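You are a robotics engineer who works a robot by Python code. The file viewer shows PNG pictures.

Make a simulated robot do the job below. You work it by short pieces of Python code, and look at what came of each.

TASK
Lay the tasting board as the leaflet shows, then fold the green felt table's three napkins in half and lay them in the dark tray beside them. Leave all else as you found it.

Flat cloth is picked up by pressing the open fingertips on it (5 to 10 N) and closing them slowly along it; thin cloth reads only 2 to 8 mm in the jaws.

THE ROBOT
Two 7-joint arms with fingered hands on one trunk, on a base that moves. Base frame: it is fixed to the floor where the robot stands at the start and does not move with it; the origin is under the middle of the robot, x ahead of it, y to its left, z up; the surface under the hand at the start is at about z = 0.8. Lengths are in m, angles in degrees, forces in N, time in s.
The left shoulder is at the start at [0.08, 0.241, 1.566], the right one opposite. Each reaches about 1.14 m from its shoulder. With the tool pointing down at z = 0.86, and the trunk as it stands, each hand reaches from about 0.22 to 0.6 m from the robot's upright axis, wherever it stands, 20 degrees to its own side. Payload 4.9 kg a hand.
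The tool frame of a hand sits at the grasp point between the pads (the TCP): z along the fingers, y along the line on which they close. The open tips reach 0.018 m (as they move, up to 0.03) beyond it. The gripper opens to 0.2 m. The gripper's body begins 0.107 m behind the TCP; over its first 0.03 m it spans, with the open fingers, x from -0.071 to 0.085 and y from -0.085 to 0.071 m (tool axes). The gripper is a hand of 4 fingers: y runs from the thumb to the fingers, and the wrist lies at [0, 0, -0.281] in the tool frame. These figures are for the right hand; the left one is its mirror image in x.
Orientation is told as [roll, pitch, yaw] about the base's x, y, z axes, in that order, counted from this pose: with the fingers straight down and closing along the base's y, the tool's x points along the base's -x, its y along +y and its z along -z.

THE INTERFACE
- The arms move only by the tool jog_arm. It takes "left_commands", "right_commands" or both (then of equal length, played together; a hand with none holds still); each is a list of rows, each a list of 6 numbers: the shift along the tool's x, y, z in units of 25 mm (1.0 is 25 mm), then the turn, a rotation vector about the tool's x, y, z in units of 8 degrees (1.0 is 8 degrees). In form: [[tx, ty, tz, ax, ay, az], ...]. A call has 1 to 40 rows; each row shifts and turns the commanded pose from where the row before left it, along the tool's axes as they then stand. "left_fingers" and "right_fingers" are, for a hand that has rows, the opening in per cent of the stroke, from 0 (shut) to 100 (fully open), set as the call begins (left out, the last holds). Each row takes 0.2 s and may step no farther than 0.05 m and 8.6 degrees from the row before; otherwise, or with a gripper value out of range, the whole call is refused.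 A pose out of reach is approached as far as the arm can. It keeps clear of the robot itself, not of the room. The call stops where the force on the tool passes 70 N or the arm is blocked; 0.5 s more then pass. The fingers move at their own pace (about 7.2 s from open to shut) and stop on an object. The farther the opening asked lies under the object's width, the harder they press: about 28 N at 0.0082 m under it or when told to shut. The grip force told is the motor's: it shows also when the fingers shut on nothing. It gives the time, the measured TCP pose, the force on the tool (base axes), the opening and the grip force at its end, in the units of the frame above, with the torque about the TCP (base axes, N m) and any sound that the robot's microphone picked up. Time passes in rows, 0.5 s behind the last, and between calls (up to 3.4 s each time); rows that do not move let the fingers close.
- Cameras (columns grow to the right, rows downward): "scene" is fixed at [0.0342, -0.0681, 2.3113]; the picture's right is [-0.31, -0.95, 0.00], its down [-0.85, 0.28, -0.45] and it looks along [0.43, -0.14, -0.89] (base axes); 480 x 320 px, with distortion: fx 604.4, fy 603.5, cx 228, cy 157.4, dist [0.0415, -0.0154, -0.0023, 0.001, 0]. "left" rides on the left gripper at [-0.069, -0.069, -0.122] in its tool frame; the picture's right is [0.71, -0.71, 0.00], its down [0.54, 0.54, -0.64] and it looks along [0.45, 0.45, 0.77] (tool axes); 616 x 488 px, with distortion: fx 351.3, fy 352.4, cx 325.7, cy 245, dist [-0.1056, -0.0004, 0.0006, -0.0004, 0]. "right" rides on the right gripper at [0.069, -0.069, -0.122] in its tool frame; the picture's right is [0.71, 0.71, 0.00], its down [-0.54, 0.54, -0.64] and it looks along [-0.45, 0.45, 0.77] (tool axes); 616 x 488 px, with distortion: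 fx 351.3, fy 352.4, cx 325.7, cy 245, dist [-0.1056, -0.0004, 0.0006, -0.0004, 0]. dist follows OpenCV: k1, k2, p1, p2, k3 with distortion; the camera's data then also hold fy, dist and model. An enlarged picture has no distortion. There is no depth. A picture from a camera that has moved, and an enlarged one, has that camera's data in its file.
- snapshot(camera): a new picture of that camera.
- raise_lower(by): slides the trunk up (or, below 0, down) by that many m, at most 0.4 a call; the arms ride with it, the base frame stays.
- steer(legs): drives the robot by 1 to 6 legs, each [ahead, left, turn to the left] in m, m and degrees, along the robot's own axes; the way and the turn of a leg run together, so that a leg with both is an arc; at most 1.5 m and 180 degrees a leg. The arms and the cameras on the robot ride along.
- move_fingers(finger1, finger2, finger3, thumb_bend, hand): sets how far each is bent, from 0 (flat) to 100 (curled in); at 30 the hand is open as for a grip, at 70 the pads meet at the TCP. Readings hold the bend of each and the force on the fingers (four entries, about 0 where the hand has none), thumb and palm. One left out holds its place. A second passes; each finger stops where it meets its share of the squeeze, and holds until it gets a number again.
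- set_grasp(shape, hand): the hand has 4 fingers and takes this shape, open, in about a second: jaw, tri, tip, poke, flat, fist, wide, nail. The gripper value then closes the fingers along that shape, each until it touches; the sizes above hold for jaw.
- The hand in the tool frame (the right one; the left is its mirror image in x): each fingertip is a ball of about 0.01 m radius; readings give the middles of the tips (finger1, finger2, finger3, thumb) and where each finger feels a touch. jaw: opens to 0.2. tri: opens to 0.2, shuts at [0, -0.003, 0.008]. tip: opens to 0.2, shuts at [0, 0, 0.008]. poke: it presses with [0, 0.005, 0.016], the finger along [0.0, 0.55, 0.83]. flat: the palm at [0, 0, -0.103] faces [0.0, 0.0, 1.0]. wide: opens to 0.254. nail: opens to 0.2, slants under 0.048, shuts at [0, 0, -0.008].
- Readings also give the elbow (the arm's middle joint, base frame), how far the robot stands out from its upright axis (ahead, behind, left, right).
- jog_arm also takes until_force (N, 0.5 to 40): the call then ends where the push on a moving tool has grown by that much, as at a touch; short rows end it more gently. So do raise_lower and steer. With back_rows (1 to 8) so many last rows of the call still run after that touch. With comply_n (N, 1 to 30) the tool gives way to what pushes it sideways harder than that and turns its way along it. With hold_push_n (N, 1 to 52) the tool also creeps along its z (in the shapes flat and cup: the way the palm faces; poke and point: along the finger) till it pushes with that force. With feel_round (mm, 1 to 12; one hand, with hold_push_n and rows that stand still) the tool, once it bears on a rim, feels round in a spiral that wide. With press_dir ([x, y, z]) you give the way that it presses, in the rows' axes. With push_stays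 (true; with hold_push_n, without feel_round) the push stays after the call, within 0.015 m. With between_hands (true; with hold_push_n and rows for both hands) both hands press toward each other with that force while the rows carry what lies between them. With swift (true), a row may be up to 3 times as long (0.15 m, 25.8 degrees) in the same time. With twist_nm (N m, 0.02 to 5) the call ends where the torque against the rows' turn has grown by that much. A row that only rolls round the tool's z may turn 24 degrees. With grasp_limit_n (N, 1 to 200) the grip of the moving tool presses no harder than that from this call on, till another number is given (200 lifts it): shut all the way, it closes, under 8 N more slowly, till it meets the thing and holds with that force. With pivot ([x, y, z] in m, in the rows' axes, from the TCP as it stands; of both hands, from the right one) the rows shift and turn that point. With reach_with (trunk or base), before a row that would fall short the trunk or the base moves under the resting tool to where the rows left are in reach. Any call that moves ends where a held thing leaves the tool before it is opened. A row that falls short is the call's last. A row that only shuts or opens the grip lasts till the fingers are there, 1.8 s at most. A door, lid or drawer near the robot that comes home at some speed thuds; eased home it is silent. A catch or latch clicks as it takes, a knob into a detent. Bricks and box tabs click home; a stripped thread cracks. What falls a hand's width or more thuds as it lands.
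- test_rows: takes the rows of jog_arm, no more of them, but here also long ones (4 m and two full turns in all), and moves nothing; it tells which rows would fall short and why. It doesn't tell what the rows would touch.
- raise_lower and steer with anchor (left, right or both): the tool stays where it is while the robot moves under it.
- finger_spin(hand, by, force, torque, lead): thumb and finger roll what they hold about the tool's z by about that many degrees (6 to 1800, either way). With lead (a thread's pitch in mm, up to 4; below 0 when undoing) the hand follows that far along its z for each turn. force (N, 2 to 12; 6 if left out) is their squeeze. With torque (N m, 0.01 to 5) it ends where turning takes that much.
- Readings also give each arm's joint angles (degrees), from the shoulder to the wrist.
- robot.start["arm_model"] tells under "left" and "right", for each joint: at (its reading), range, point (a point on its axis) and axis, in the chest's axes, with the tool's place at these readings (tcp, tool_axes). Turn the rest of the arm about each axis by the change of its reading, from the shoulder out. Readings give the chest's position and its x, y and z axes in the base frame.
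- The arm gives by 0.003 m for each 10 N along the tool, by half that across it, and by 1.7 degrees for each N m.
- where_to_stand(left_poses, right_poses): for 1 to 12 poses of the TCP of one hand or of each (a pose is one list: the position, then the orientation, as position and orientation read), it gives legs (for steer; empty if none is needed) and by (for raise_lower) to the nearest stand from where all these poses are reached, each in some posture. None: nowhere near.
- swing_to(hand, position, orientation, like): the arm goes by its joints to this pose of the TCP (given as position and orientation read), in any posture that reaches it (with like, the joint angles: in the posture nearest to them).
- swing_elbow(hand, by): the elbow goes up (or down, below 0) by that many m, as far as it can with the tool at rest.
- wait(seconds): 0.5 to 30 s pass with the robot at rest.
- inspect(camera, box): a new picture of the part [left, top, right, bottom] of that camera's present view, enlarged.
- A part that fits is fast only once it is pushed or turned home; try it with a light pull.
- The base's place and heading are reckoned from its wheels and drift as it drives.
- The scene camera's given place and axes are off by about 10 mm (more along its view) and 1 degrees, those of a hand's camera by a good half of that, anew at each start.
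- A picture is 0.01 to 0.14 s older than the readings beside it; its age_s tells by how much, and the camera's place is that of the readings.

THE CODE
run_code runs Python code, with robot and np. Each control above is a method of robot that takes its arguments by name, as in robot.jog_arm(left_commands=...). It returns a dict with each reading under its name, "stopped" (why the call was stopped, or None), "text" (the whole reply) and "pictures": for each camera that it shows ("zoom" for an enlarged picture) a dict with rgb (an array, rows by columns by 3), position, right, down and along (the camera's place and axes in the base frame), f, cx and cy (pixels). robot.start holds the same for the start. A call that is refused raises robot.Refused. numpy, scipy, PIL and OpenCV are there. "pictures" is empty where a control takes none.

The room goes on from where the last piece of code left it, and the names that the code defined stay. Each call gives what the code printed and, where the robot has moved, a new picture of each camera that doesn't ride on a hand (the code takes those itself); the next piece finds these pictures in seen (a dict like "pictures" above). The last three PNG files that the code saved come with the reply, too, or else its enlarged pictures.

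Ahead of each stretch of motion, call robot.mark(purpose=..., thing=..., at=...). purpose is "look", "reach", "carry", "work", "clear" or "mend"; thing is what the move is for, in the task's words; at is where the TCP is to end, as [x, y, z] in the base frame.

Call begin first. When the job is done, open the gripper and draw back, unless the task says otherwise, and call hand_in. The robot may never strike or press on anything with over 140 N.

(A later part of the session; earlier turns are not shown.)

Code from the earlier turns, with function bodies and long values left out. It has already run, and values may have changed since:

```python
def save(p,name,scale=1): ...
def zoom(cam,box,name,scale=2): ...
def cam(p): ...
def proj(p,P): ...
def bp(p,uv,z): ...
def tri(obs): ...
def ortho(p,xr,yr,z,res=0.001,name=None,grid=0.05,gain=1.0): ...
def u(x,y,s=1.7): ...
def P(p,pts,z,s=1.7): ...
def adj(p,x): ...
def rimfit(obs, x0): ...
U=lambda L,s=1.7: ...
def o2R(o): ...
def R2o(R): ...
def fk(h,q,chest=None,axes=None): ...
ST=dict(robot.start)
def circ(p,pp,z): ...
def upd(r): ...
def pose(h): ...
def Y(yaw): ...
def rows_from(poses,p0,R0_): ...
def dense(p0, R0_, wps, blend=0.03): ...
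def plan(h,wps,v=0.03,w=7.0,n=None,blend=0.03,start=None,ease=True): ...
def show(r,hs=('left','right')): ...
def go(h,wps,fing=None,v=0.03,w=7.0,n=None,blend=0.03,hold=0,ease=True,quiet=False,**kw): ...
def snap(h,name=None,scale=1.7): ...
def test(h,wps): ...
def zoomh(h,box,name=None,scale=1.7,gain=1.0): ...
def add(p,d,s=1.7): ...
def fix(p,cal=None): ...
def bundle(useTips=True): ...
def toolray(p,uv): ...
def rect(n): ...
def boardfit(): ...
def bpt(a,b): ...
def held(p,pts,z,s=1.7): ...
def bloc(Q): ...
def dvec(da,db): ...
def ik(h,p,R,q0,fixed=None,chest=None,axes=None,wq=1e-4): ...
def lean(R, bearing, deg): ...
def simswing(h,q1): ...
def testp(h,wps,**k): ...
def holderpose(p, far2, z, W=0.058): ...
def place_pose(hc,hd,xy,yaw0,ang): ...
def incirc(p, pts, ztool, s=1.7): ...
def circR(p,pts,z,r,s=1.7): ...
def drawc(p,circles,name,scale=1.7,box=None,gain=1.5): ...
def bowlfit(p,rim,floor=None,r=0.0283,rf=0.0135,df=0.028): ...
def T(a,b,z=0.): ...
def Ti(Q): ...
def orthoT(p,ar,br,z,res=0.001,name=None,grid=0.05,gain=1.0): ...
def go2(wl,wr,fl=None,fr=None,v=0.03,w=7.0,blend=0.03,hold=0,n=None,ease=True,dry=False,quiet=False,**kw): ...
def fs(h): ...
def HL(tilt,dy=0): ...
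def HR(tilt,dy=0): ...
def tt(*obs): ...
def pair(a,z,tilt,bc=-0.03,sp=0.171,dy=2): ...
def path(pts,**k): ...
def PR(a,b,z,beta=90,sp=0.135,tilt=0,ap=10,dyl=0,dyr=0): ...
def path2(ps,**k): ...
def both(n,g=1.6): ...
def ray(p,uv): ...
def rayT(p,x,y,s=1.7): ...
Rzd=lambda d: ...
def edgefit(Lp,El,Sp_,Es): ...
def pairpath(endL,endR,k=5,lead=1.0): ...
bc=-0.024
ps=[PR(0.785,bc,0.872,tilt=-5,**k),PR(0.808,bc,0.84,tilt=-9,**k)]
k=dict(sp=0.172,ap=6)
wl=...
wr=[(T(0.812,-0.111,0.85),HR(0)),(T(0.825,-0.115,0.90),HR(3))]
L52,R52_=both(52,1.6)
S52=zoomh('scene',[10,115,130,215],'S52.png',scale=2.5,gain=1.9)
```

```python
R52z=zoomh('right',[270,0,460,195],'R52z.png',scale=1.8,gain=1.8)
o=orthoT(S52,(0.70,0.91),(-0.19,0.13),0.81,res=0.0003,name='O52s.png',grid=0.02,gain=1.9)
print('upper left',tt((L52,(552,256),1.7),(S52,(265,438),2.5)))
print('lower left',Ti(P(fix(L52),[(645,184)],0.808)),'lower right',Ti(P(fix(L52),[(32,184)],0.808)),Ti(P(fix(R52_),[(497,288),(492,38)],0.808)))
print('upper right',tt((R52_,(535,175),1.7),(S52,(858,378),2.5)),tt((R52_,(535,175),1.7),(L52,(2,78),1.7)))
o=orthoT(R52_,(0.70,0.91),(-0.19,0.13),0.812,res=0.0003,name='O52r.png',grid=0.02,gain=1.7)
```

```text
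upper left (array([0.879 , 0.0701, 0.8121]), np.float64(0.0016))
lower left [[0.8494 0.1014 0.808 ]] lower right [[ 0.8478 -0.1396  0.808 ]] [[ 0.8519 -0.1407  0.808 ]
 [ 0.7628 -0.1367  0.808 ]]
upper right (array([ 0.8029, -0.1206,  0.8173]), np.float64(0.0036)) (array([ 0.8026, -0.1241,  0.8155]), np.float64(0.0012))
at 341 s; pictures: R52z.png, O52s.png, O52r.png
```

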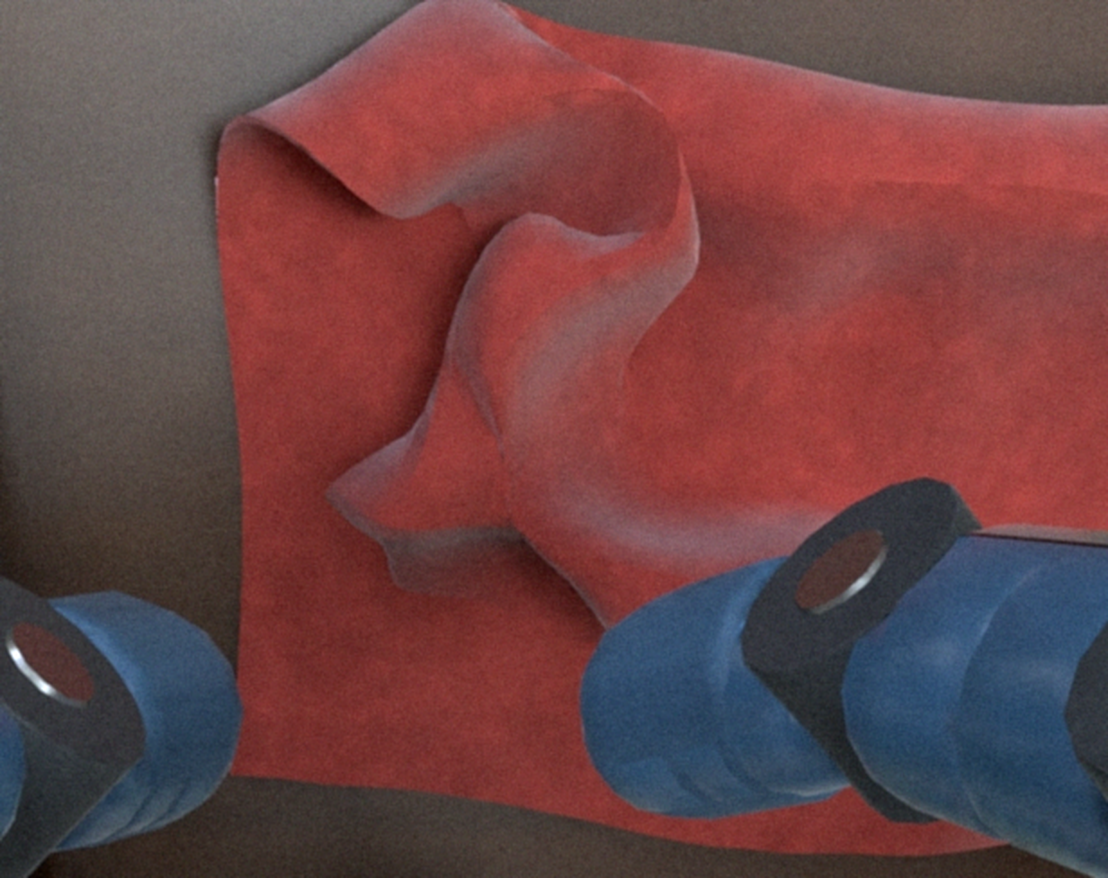

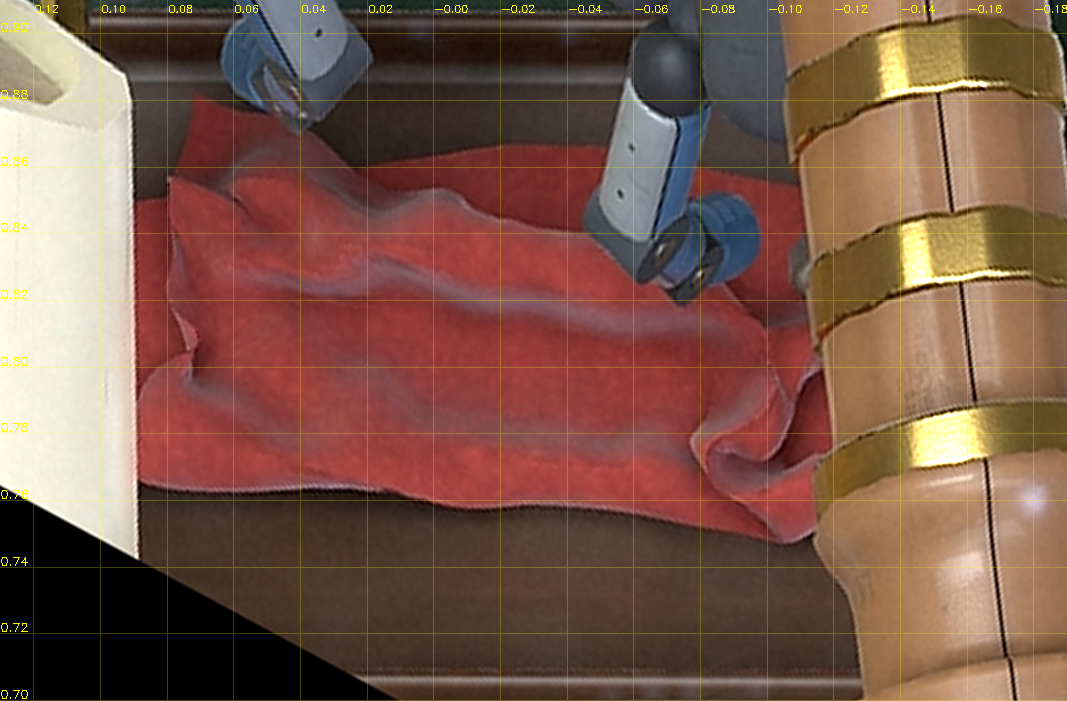

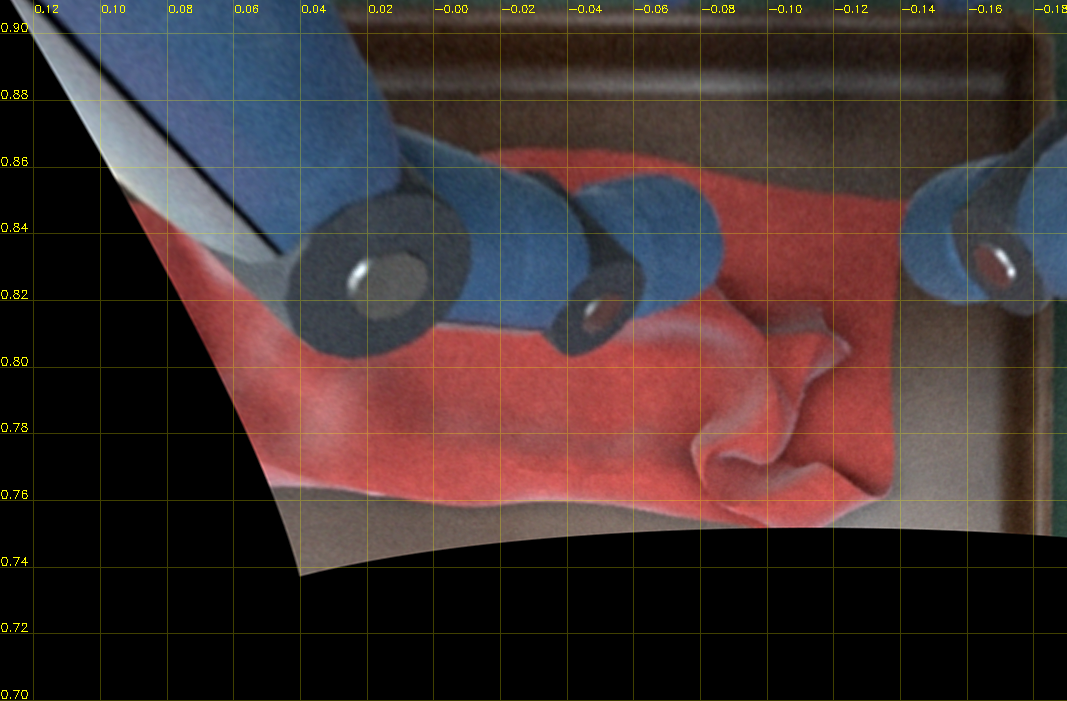

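```python
def lowtip(h,R,tips=None):
    tips=np.array(ST[h+'_fingertips'] if tips is None else tips); w=tips@R.T; return w[np.argmin(w[:,2])],w
SH=np.array([[0.0104,0,0.011],[0,0.0122,0.0115],[-0.0104,0,0.011],[0,-0.0126,0.010]])
Rs=lean(HR(0),10.2-45,18)
tip,w=lowtip('right',Rs,SH); print(Ti(w))
robot.mark(purpose="mend",thing="red napkin",at=[float(x) for x in T(0.838,-0.134,0.83)])
pc=T(0.803,-0.111,0.8175)-tip
r=go('right',[(pc+[0,0,0.04],Rs),(pc+[0,0,0.018],Rs)],fing=0,v=0.009,w=3,hold=1)
tip,w=lowtip('right',Rs); print(Ti(w), Ti(pose('right')[0]+tip))
L53,R53_=both(53,1.6)
```

```text
[[-0.0046  0.0046 -0.0137]
 [ 0.0111  0.0061 -0.0109]
 [ 0.0094 -0.0094 -0.0072]
 [-0.0067 -0.0111 -0.0095]]
t 343.8 stopped None chest z 1.5375
right [0.8159, 0.0304, 0.8492] [0.4, -18.1, -34.7] F [0.4, 0.2, -0.6] w 0.0 g 28.2 elbow [0.357, -0.087, 1.117]
   q [7.3, 15.6, -21.3, 81.4, -9.6, -85.9, -31.6] ff [0.0, 0.0, 0.0, 0.1, 0.0, 0.0] tips [[0.0061, 0.0009, 0.0113], [-0.0023, 0.0109, 0.0087], [-0.0099, 0.0, 0.0095], [0.0001, -0.0101, 0.0086]]
  + right joints allow a turn about the tool's z of [210.0, -150.0]
[[-0.001   0.0023 -0.0126]
 [ 0.0112  0.0043 -0.0076]
 [ 0.0087 -0.0087 -0.006 ]
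 [-0.0053 -0.009  -0.0082]] [[ 0.8074 -0.1123  0.8366]]
at 344 s; pictures: scene, L53.png, R53.png
```

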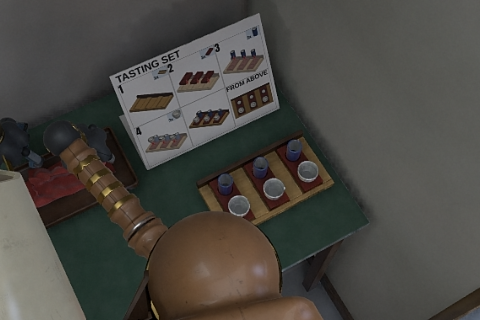

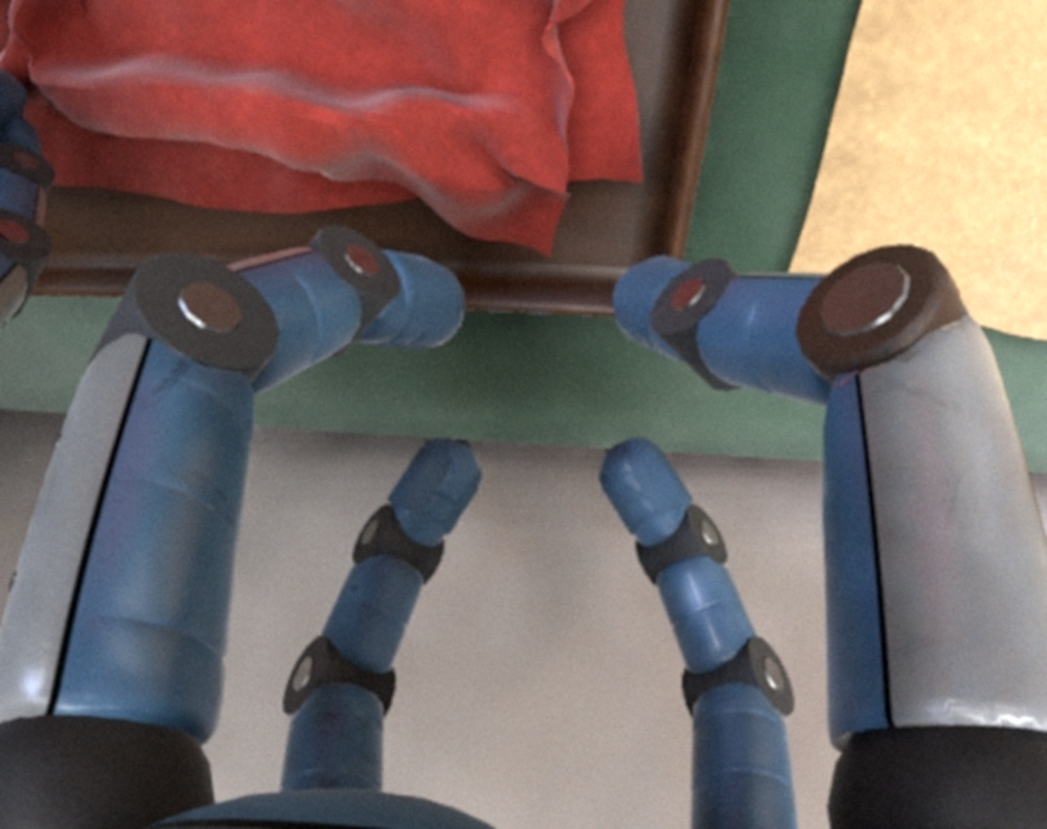

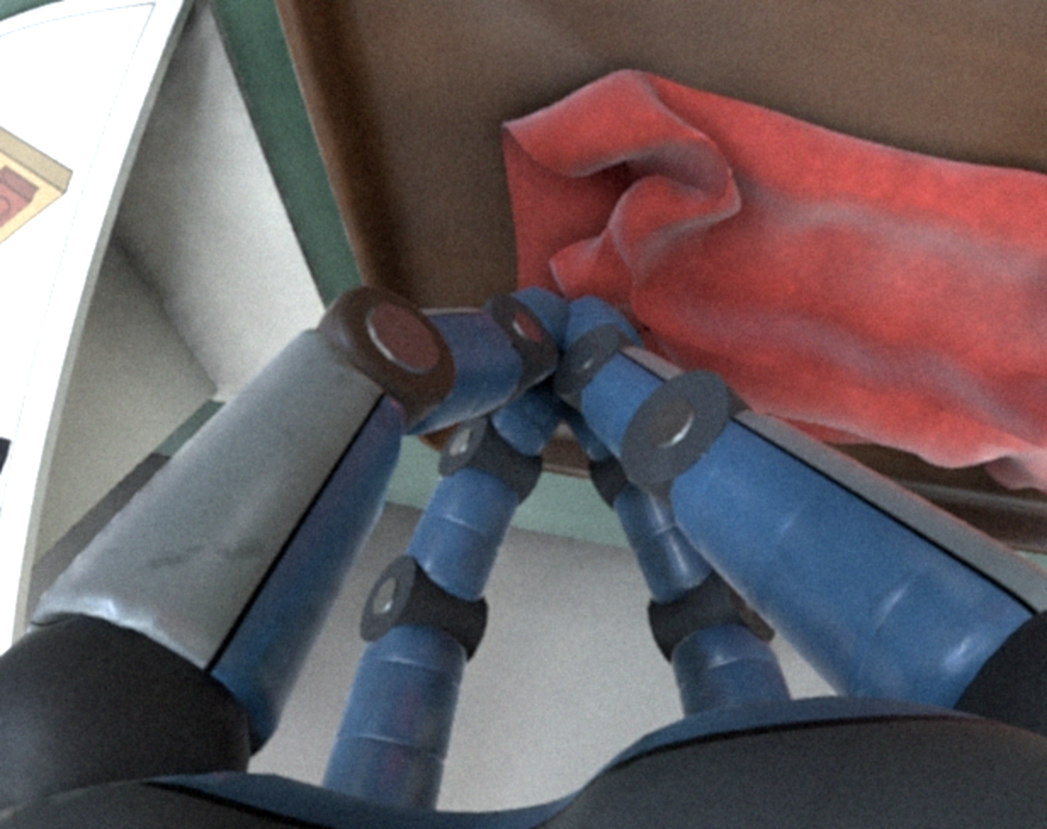

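```python
def down_dir(h): return [float(x) for x in pose(h)[1].T@np.array([0,0,-1.])]
def stroke(h,d,n=6,f=3.0):
    R=pose(h)[1]; v=R.T@(T(d[0],d[1],0)-T(0,0,0))/0.025
    wt=np.ones(n); wt[[0,-1]]=0.6; wt/=wt.sum()
    rows=[[float(x) for x in v*w_]+[0,0,0] for w_ in wt]
    r=upd(robot.jog_arm(**{h+'_commands':rows},hold_push_n=f,press_dir=down_dir(h)))
    print(h,r['stopped'],Ti(pose(h)[0]+lowtip(h,pose(h)[1])[0]),ST[h+'_ft_force']); return r
tip,w=lowtip('right',Rs)
r=go('right',[(T(0.804,-0.111,0.8185)-tip,Rs)],v=0.006,quiet=True)
r=go('right',[],hold=3,hold_push_n=3,press_dir=down_dir('right'),quiet=True); print(Ti(pose('right')[0]+tip),ST['right_ft_force'])
R54_=snap('right'); save(dict(rgb=np.clip(R54_['rgb']*1.7,0,255)),'R54.png',1.7)
r=stroke('right',(0.018,-0.011),n=4)
L55,R55_=both(55,1.6)
```

```text
[[ 0.8038 -0.1109  0.8183]] [-0.3, 1.2, 3.0]
right None [[ 0.8213 -0.1221  0.8166]] [-1.8, -0.2, 2.4]
at 347 s; pictures: scene, R54.png, L55.png, R55.png
```

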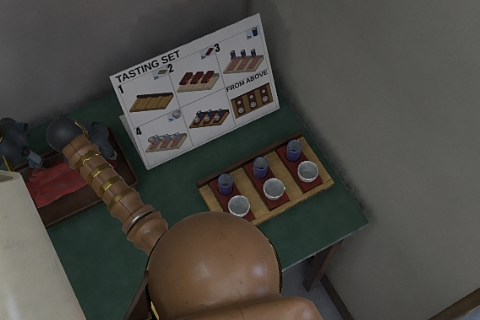

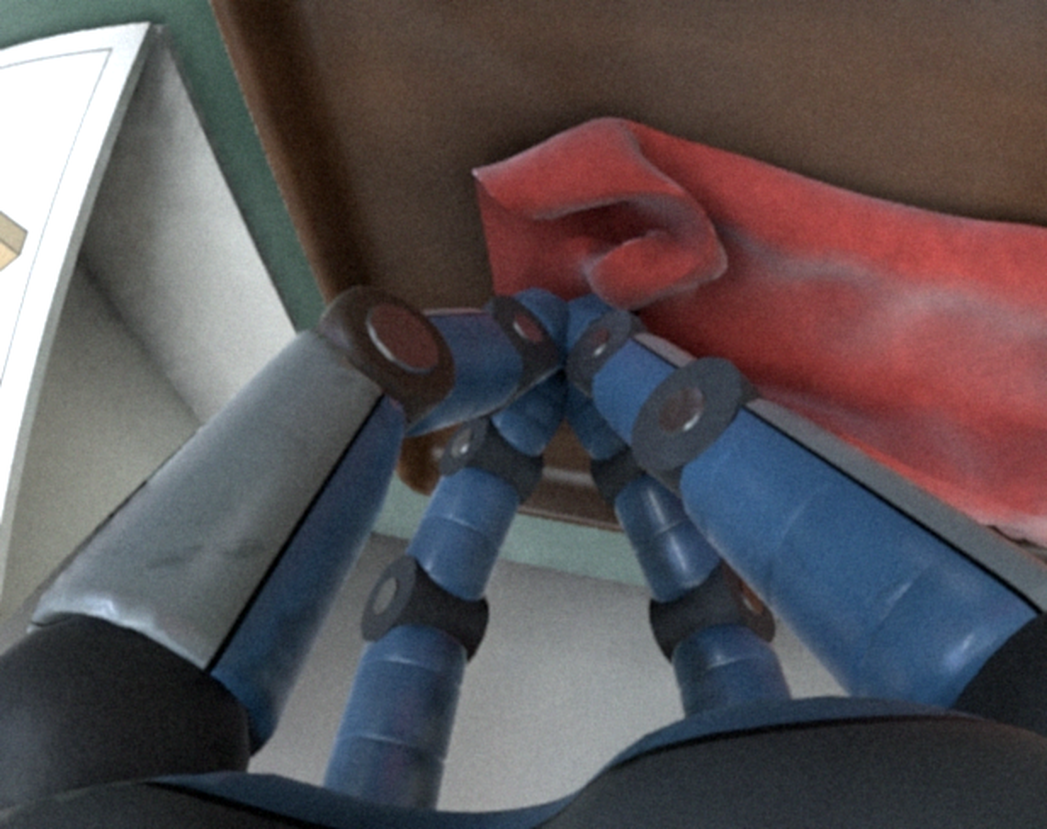

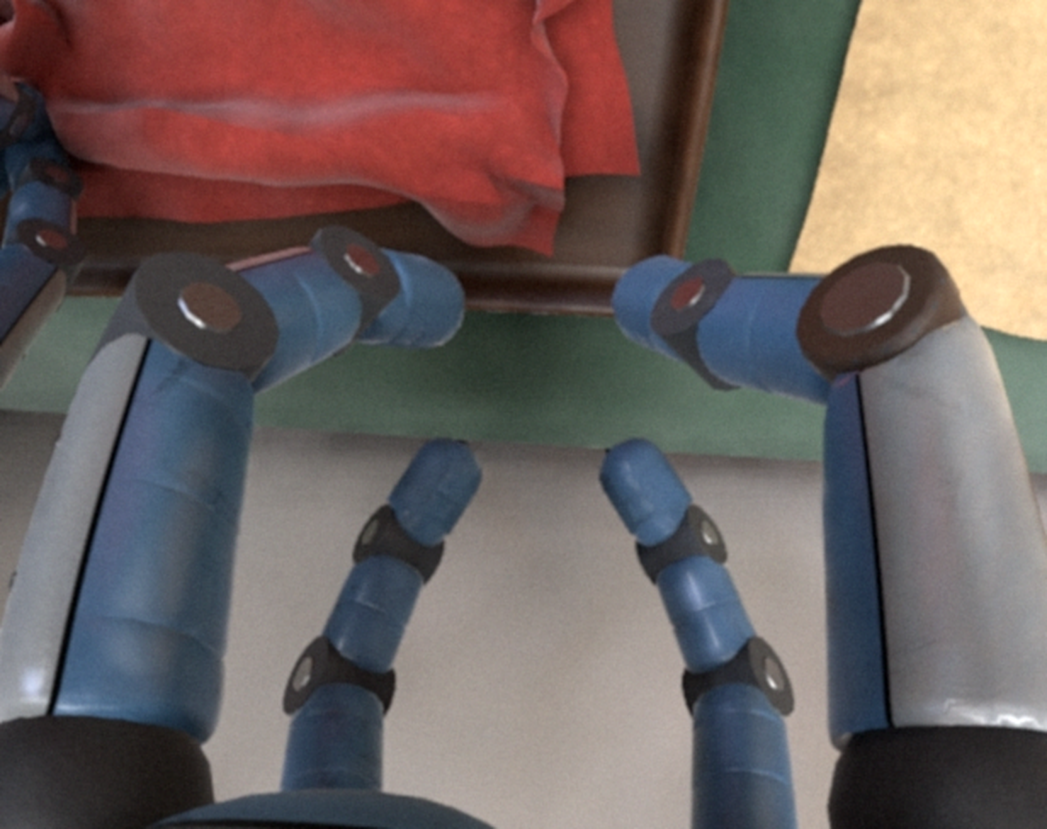

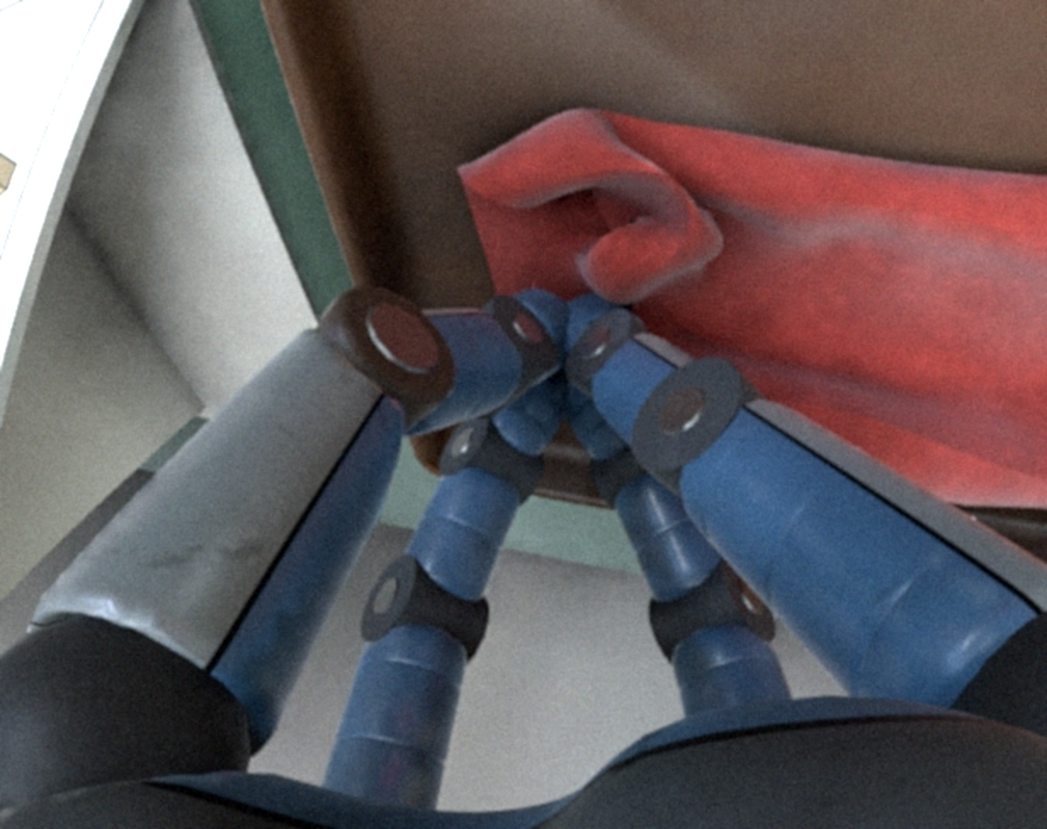

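```python
Rs=lean(HR(0),10.2+90,6)
r=go('right',[(pose('right')[0]+[0,0,0.025],lean(HR(0),10.2-45,10)),(T(0.805,-0.10,0.868),Rs)],fing=24,v=0.01,w=4,blend=0.01,hold=1)
L56,R56_=both(56,1.6)
o=orthoT(R56_,(0.72,0.90),(-0.19,0.0),0.812,res=0.0002,name='O56r.png',grid=0.01,gain=1.7)
```

```text
t 349.4 stopped None chest z 1.5375
right [0.8102, 0.0441, 0.8669] [4.2, 4.0, -34.7] F [-0.6, 0.0, -1.9] w 0.0469 g 0.1 elbow [0.409, -0.093, 1.14]
   q [8.5, 22.6, -14.5, 75.1, 11.3, -96.1, -38.7] ff [0.0, 0.0, 0.1, 0.1, 0.0, 0.0] tips [[0.0341, -0.0001, 0.0088], [-0.0002, 0.033, 0.0076], [-0.0344, -0.0001, 0.0083], [0.0003, -0.0332, 0.0087]]
  + right joints allow a turn about the tool's z of [220.0, -140.0]
at 349 s; pictures: scene, L56.png, R56.png, O56r.png
```

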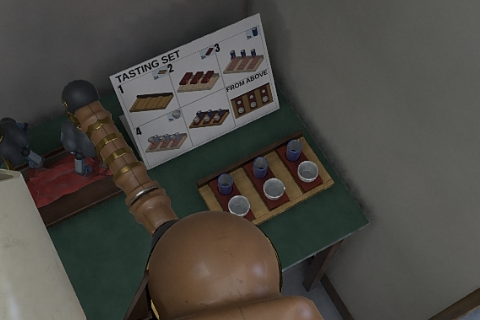

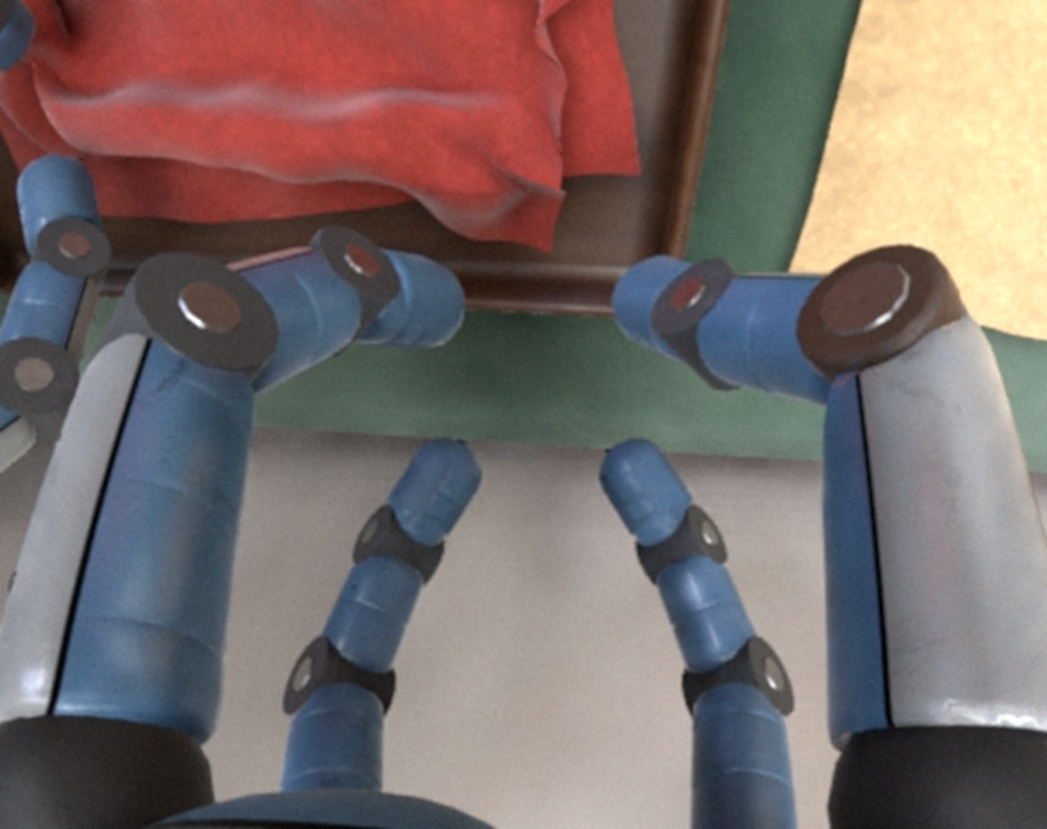

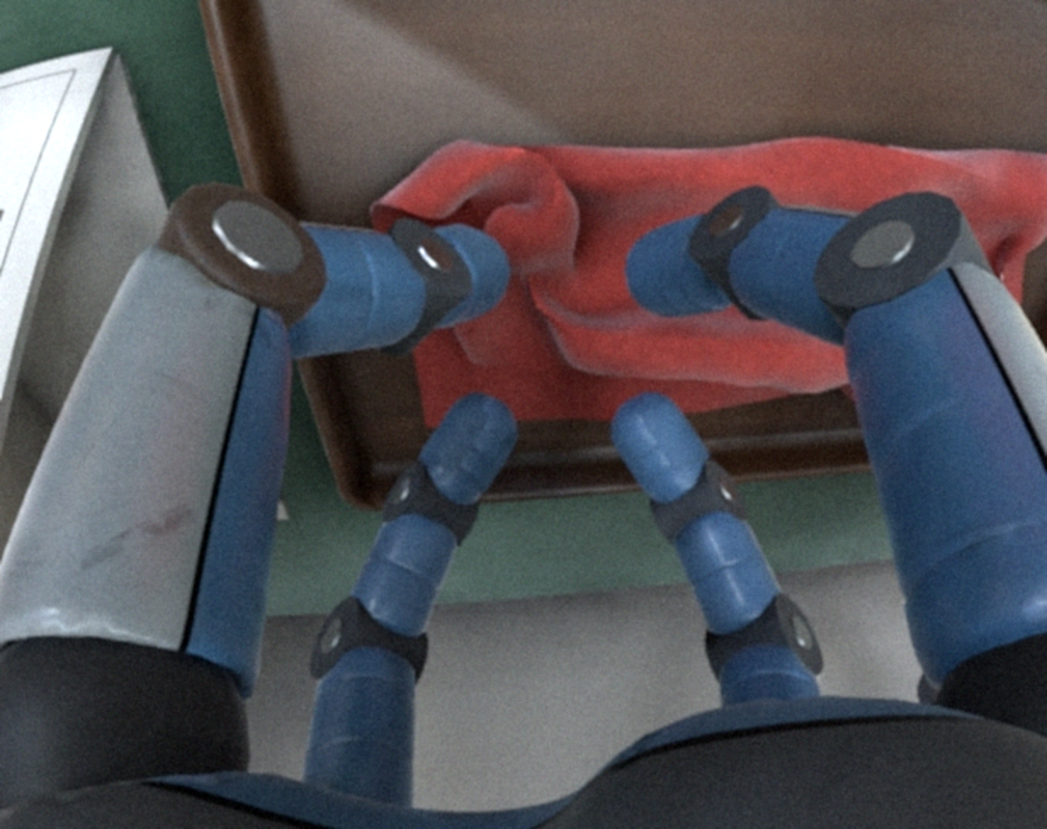

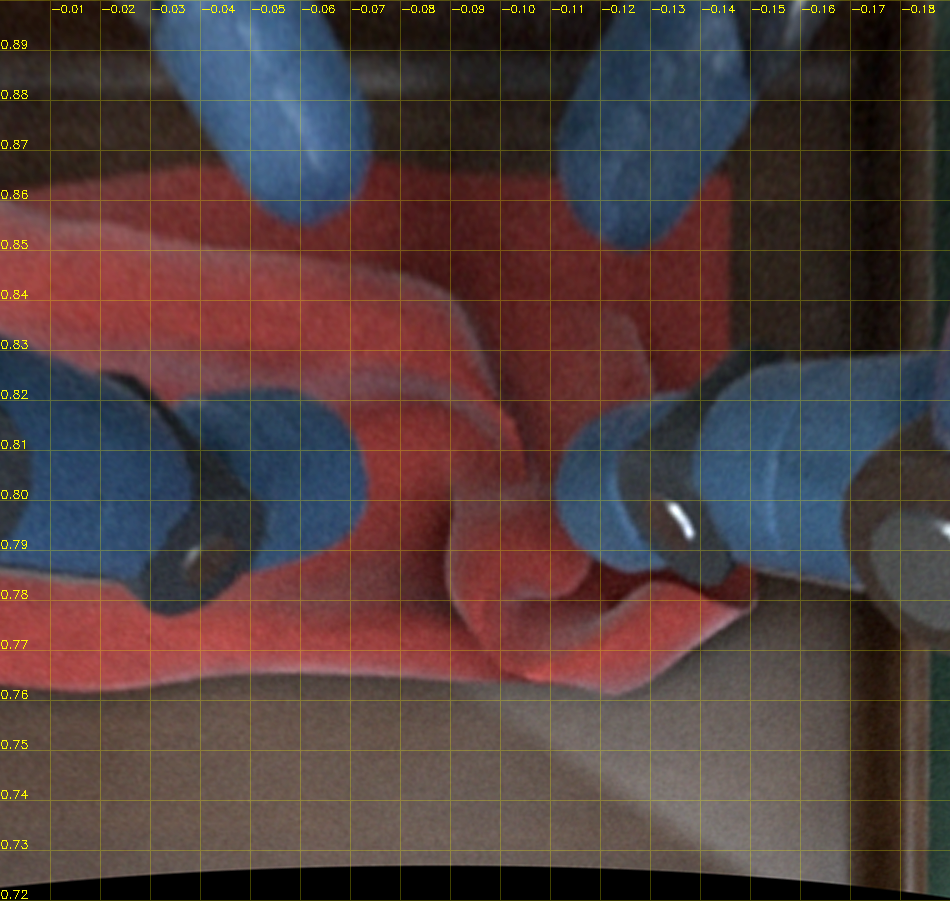

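```python
def tipsT(h): 
    p,R=pose(h); return Ti(p+np.array(ST[h+'_fingertips'])@R.T)
w=np.array(ST['right_fingertips'])@Rs.T; mid=(w[2]+w[3])/2; print(Ti(w))
tgt=T(0.798,-0.121,0.819)-mid
r=go('right',[(tgt+[0,0,0.02],Rs),(tgt,Rs)],v=0.008,w=4,blend=0.008,quiet=True)
r=go('right',[],hold=3,hold_push_n=5,press_dir=down_dir('right'),quiet=True); print(tipsT('right'),ST['right_ft_force'])
R57=snap('right'); save(dict(rgb=np.clip(R57['rgb']*1.7,0,255)),'R57.png',1.7)
def spread(h,to,d,f=5,n=None):
    w0=ST[h+'_width']/0.002; n=n or int(np.ceil(abs(to-w0)*0.072/0.2))
    v=pose(h)[1].T@(T(d[0],d[1],0)-T(0,0,0))/0.025/n
    r=upd(robot.jog_arm(**{h+'_commands':[[float(x) for x in v]+[0,0,0]]*n,h+'_fingers':float(to)},hold_push_n=f,press_dir=down_dir(h)))
    print(h,r['stopped'],ST[h+'_ft_force'],ST[h+'_width']); print(tipsT(h)); return r
r=spread('right',58,(-0.003,0.024))
L58,R58=both(58,1.6)
```

```text
[[-0.0242  0.0248 -0.0062]
 [ 0.0235  0.0239 -0.0051]
 [ 0.0243 -0.0234 -0.0108]
 [-0.0237 -0.0222 -0.0111]]
[[ 0.7743 -0.0738  0.8228]
 [ 0.8222 -0.0726  0.822 ]
 [ 0.8225 -0.1201  0.8174]
 [ 0.7744 -0.1201  0.8177]] [-1.2, 1.2, 3.3]
right None [-0.4, -2.4, 5.9] 0.066
[[ 0.7706 -0.0487  0.8227]
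 [ 0.8194 -0.0497  0.8212]
 [ 0.8231 -0.1039  0.8169]
 [ 0.7645 -0.1046  0.8173]]
at 355 s; pictures: scene, R57.png, L58.png, R58.png
```

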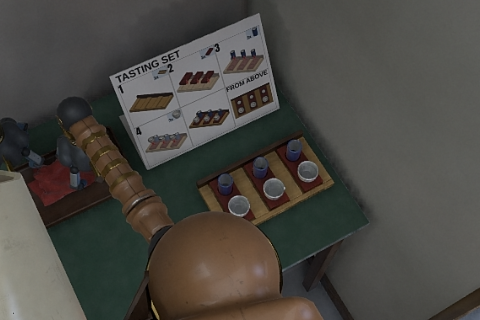

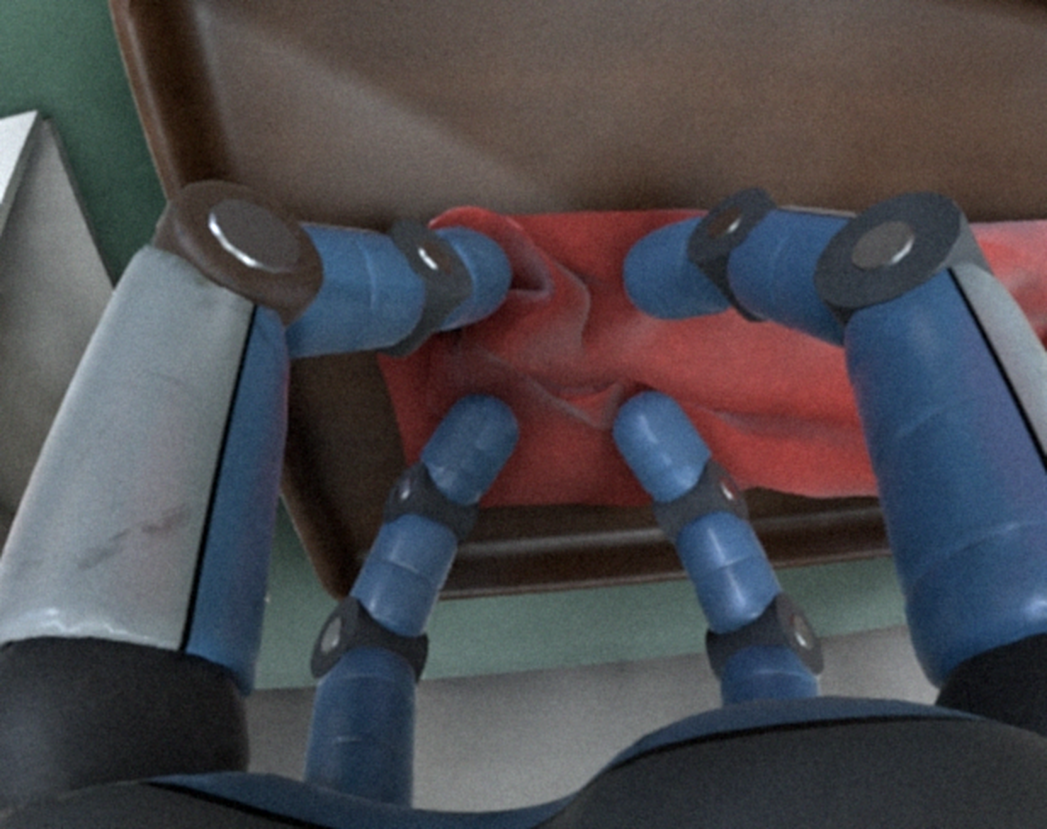

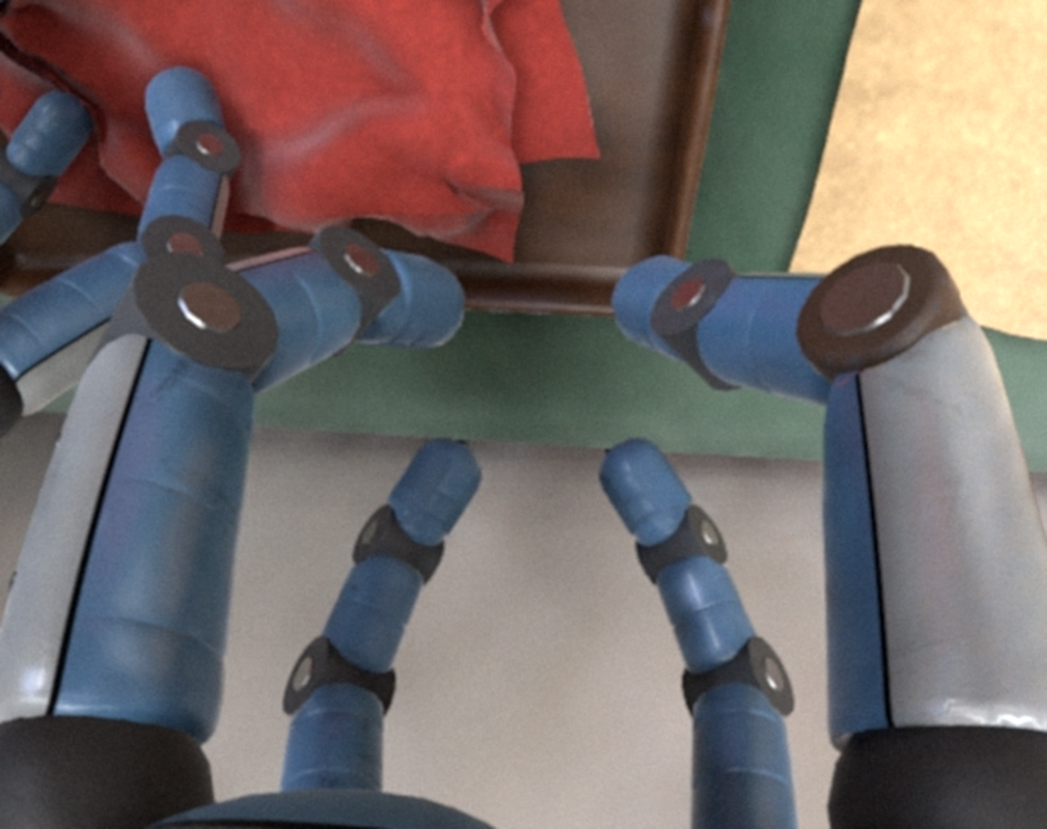

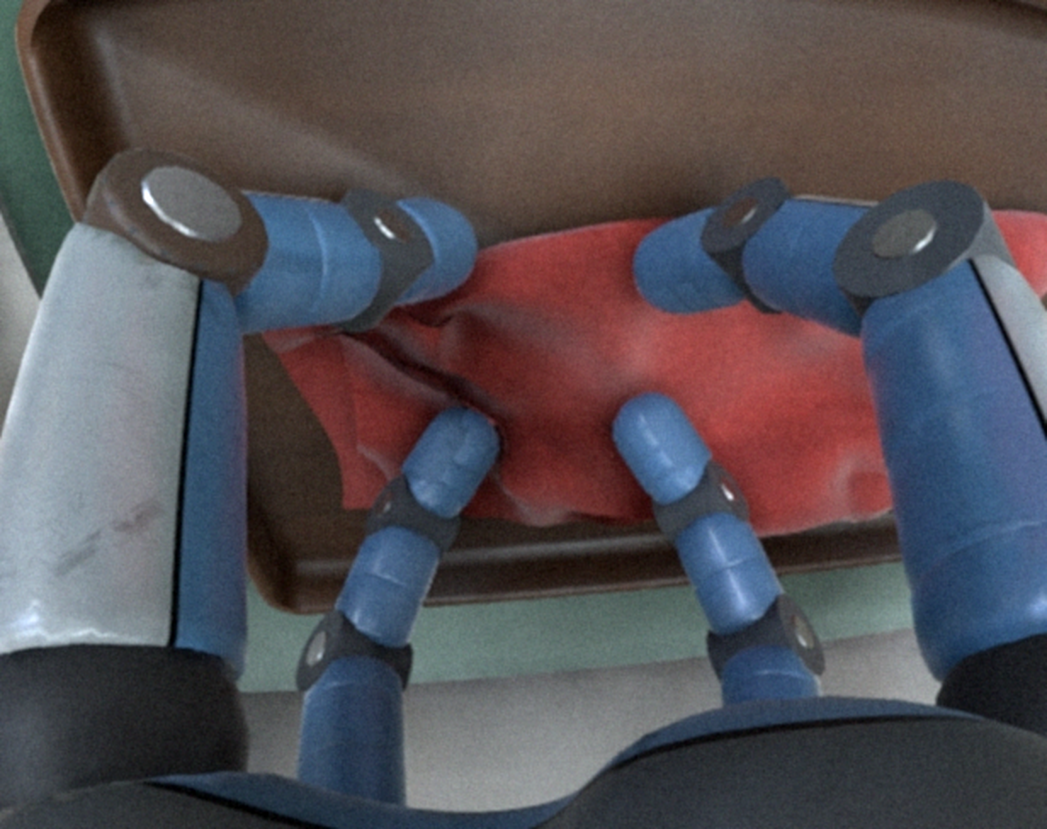

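```python
r=go('right',[(pose('right')[0]+[0,0,0.02],Rs),(T(0.80,-0.10,0.90),HR(0))],fing=33,v=0.012,w=4,blend=0.01)
L59,R59=both(59,1.6)
S59=zoomh('scene',[10,115,130,215],'S59.png',scale=2.5,gain=1.9)
```

```text
t 357.3 stopped None chest z 1.5375
right [0.8036, 0.0436, 0.8969] [0.4, 0.6, -34.9] F [-0.4, 0.6, -1.4] w 0.0664 g 0.1 elbow [0.407, -0.088, 1.139]
   q [7.5, 22.4, -16.0, 80.0, 6.8, -101.2, -36.2] ff [0.0, 0.1, 0.0, 0.1, 0.0, 0.0] tips [[0.0437, 0.0006, 0.0085], [-0.0008, 0.0416, 0.0077], [-0.0426, 0.0002, 0.0076], [0.0004, -0.0433, 0.0086]]
  + right joints allow a turn about the tool's z of [220.0, -170.0]
at 357 s; pictures: scene, L59.png, R59.png, S59.png
```

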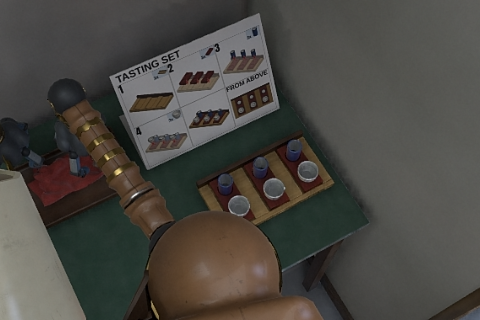

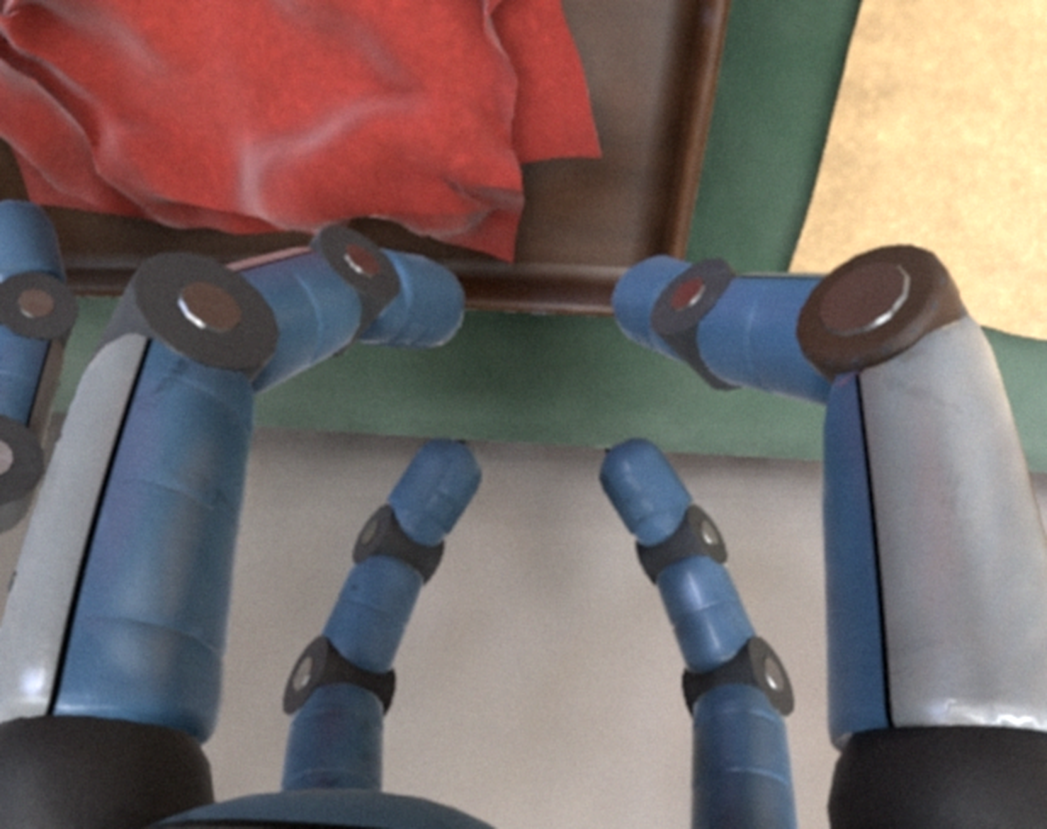

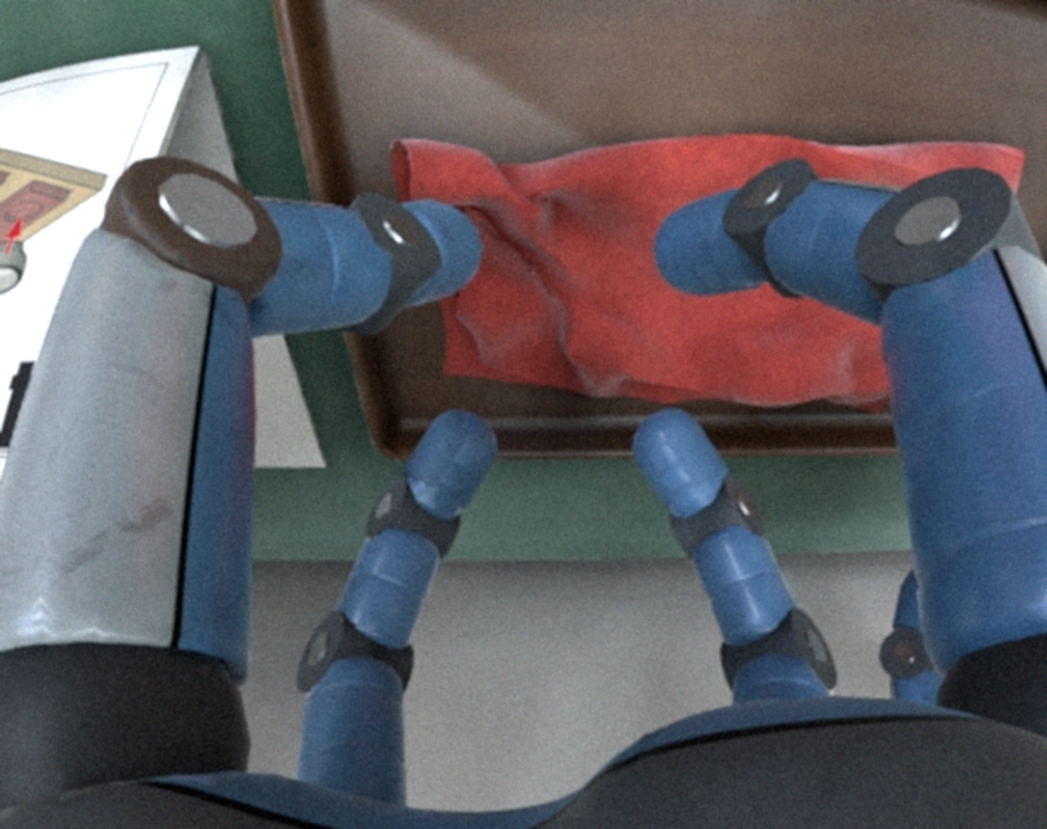

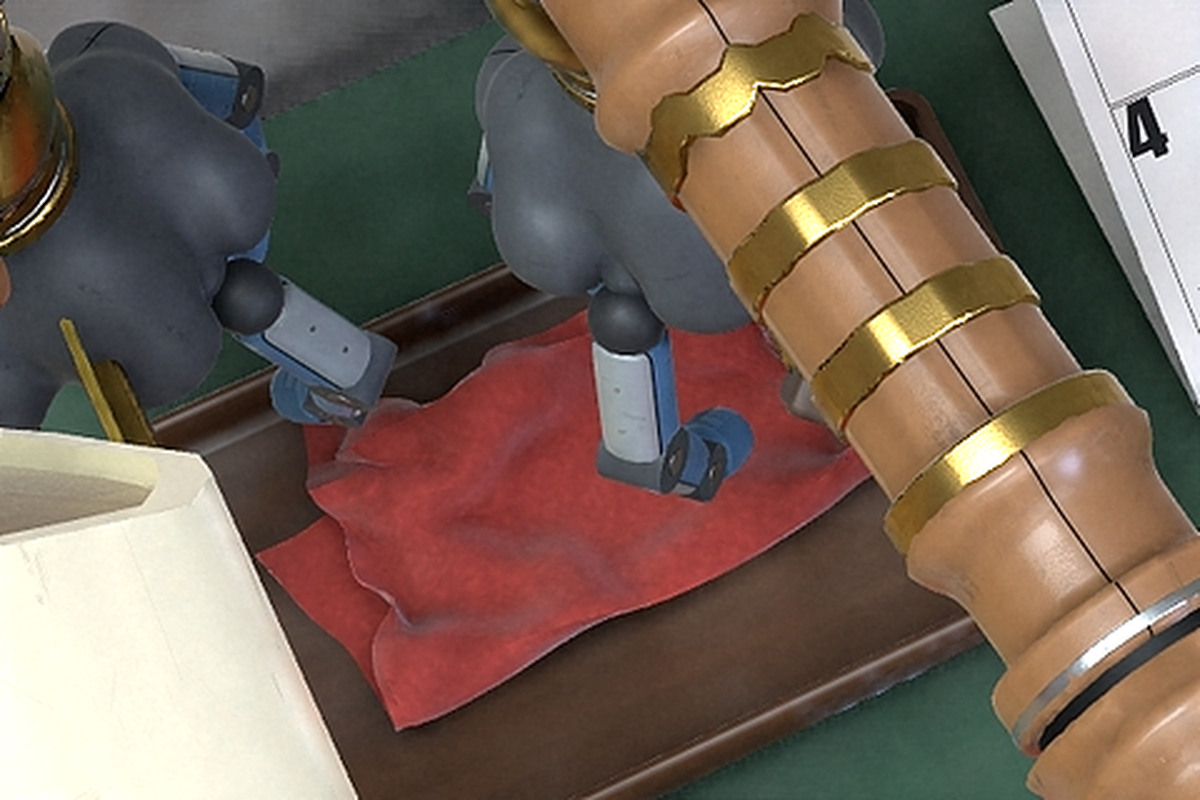

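```python
print('UL',tt((L59,(514,262),1.7),(S59,(305,424),2.5)),Ti(P(fix(L59),[(514,262)],0.809)))
print('LL',tt((L59,(599,157),1.7),(S59,(258,554),2.5)))
print('fold L',tt((R59,(1024,150),1.7),(S59,(398,730),2.5)))
print('right',Ti(P(fix(R59),[(445,373),(487,362),(392,145)],0.809)))
o=orthoT(L59,(0.80,0.91),(-0.04,0.13),0.81,res=0.0002,name='O59.png',grid=0.01,gain=1.7)
```

```text
UL (array([0.8768, 0.0563, 0.8174]), np.float64(0.0005)) [[0.8827 0.0553 0.809 ]]
LL (array([0.8302, 0.0852, 0.8321]), np.float64(0.0003))
fold L (array([0.7587, 0.069 , 0.8129]), np.float64(0.0006))
right [[ 0.8592 -0.1477  0.809 ]
 [ 0.8538 -0.1291  0.809 ]
 [ 0.7643 -0.1551  0.809 ]]
at 357 s; pictures: O59.png
```

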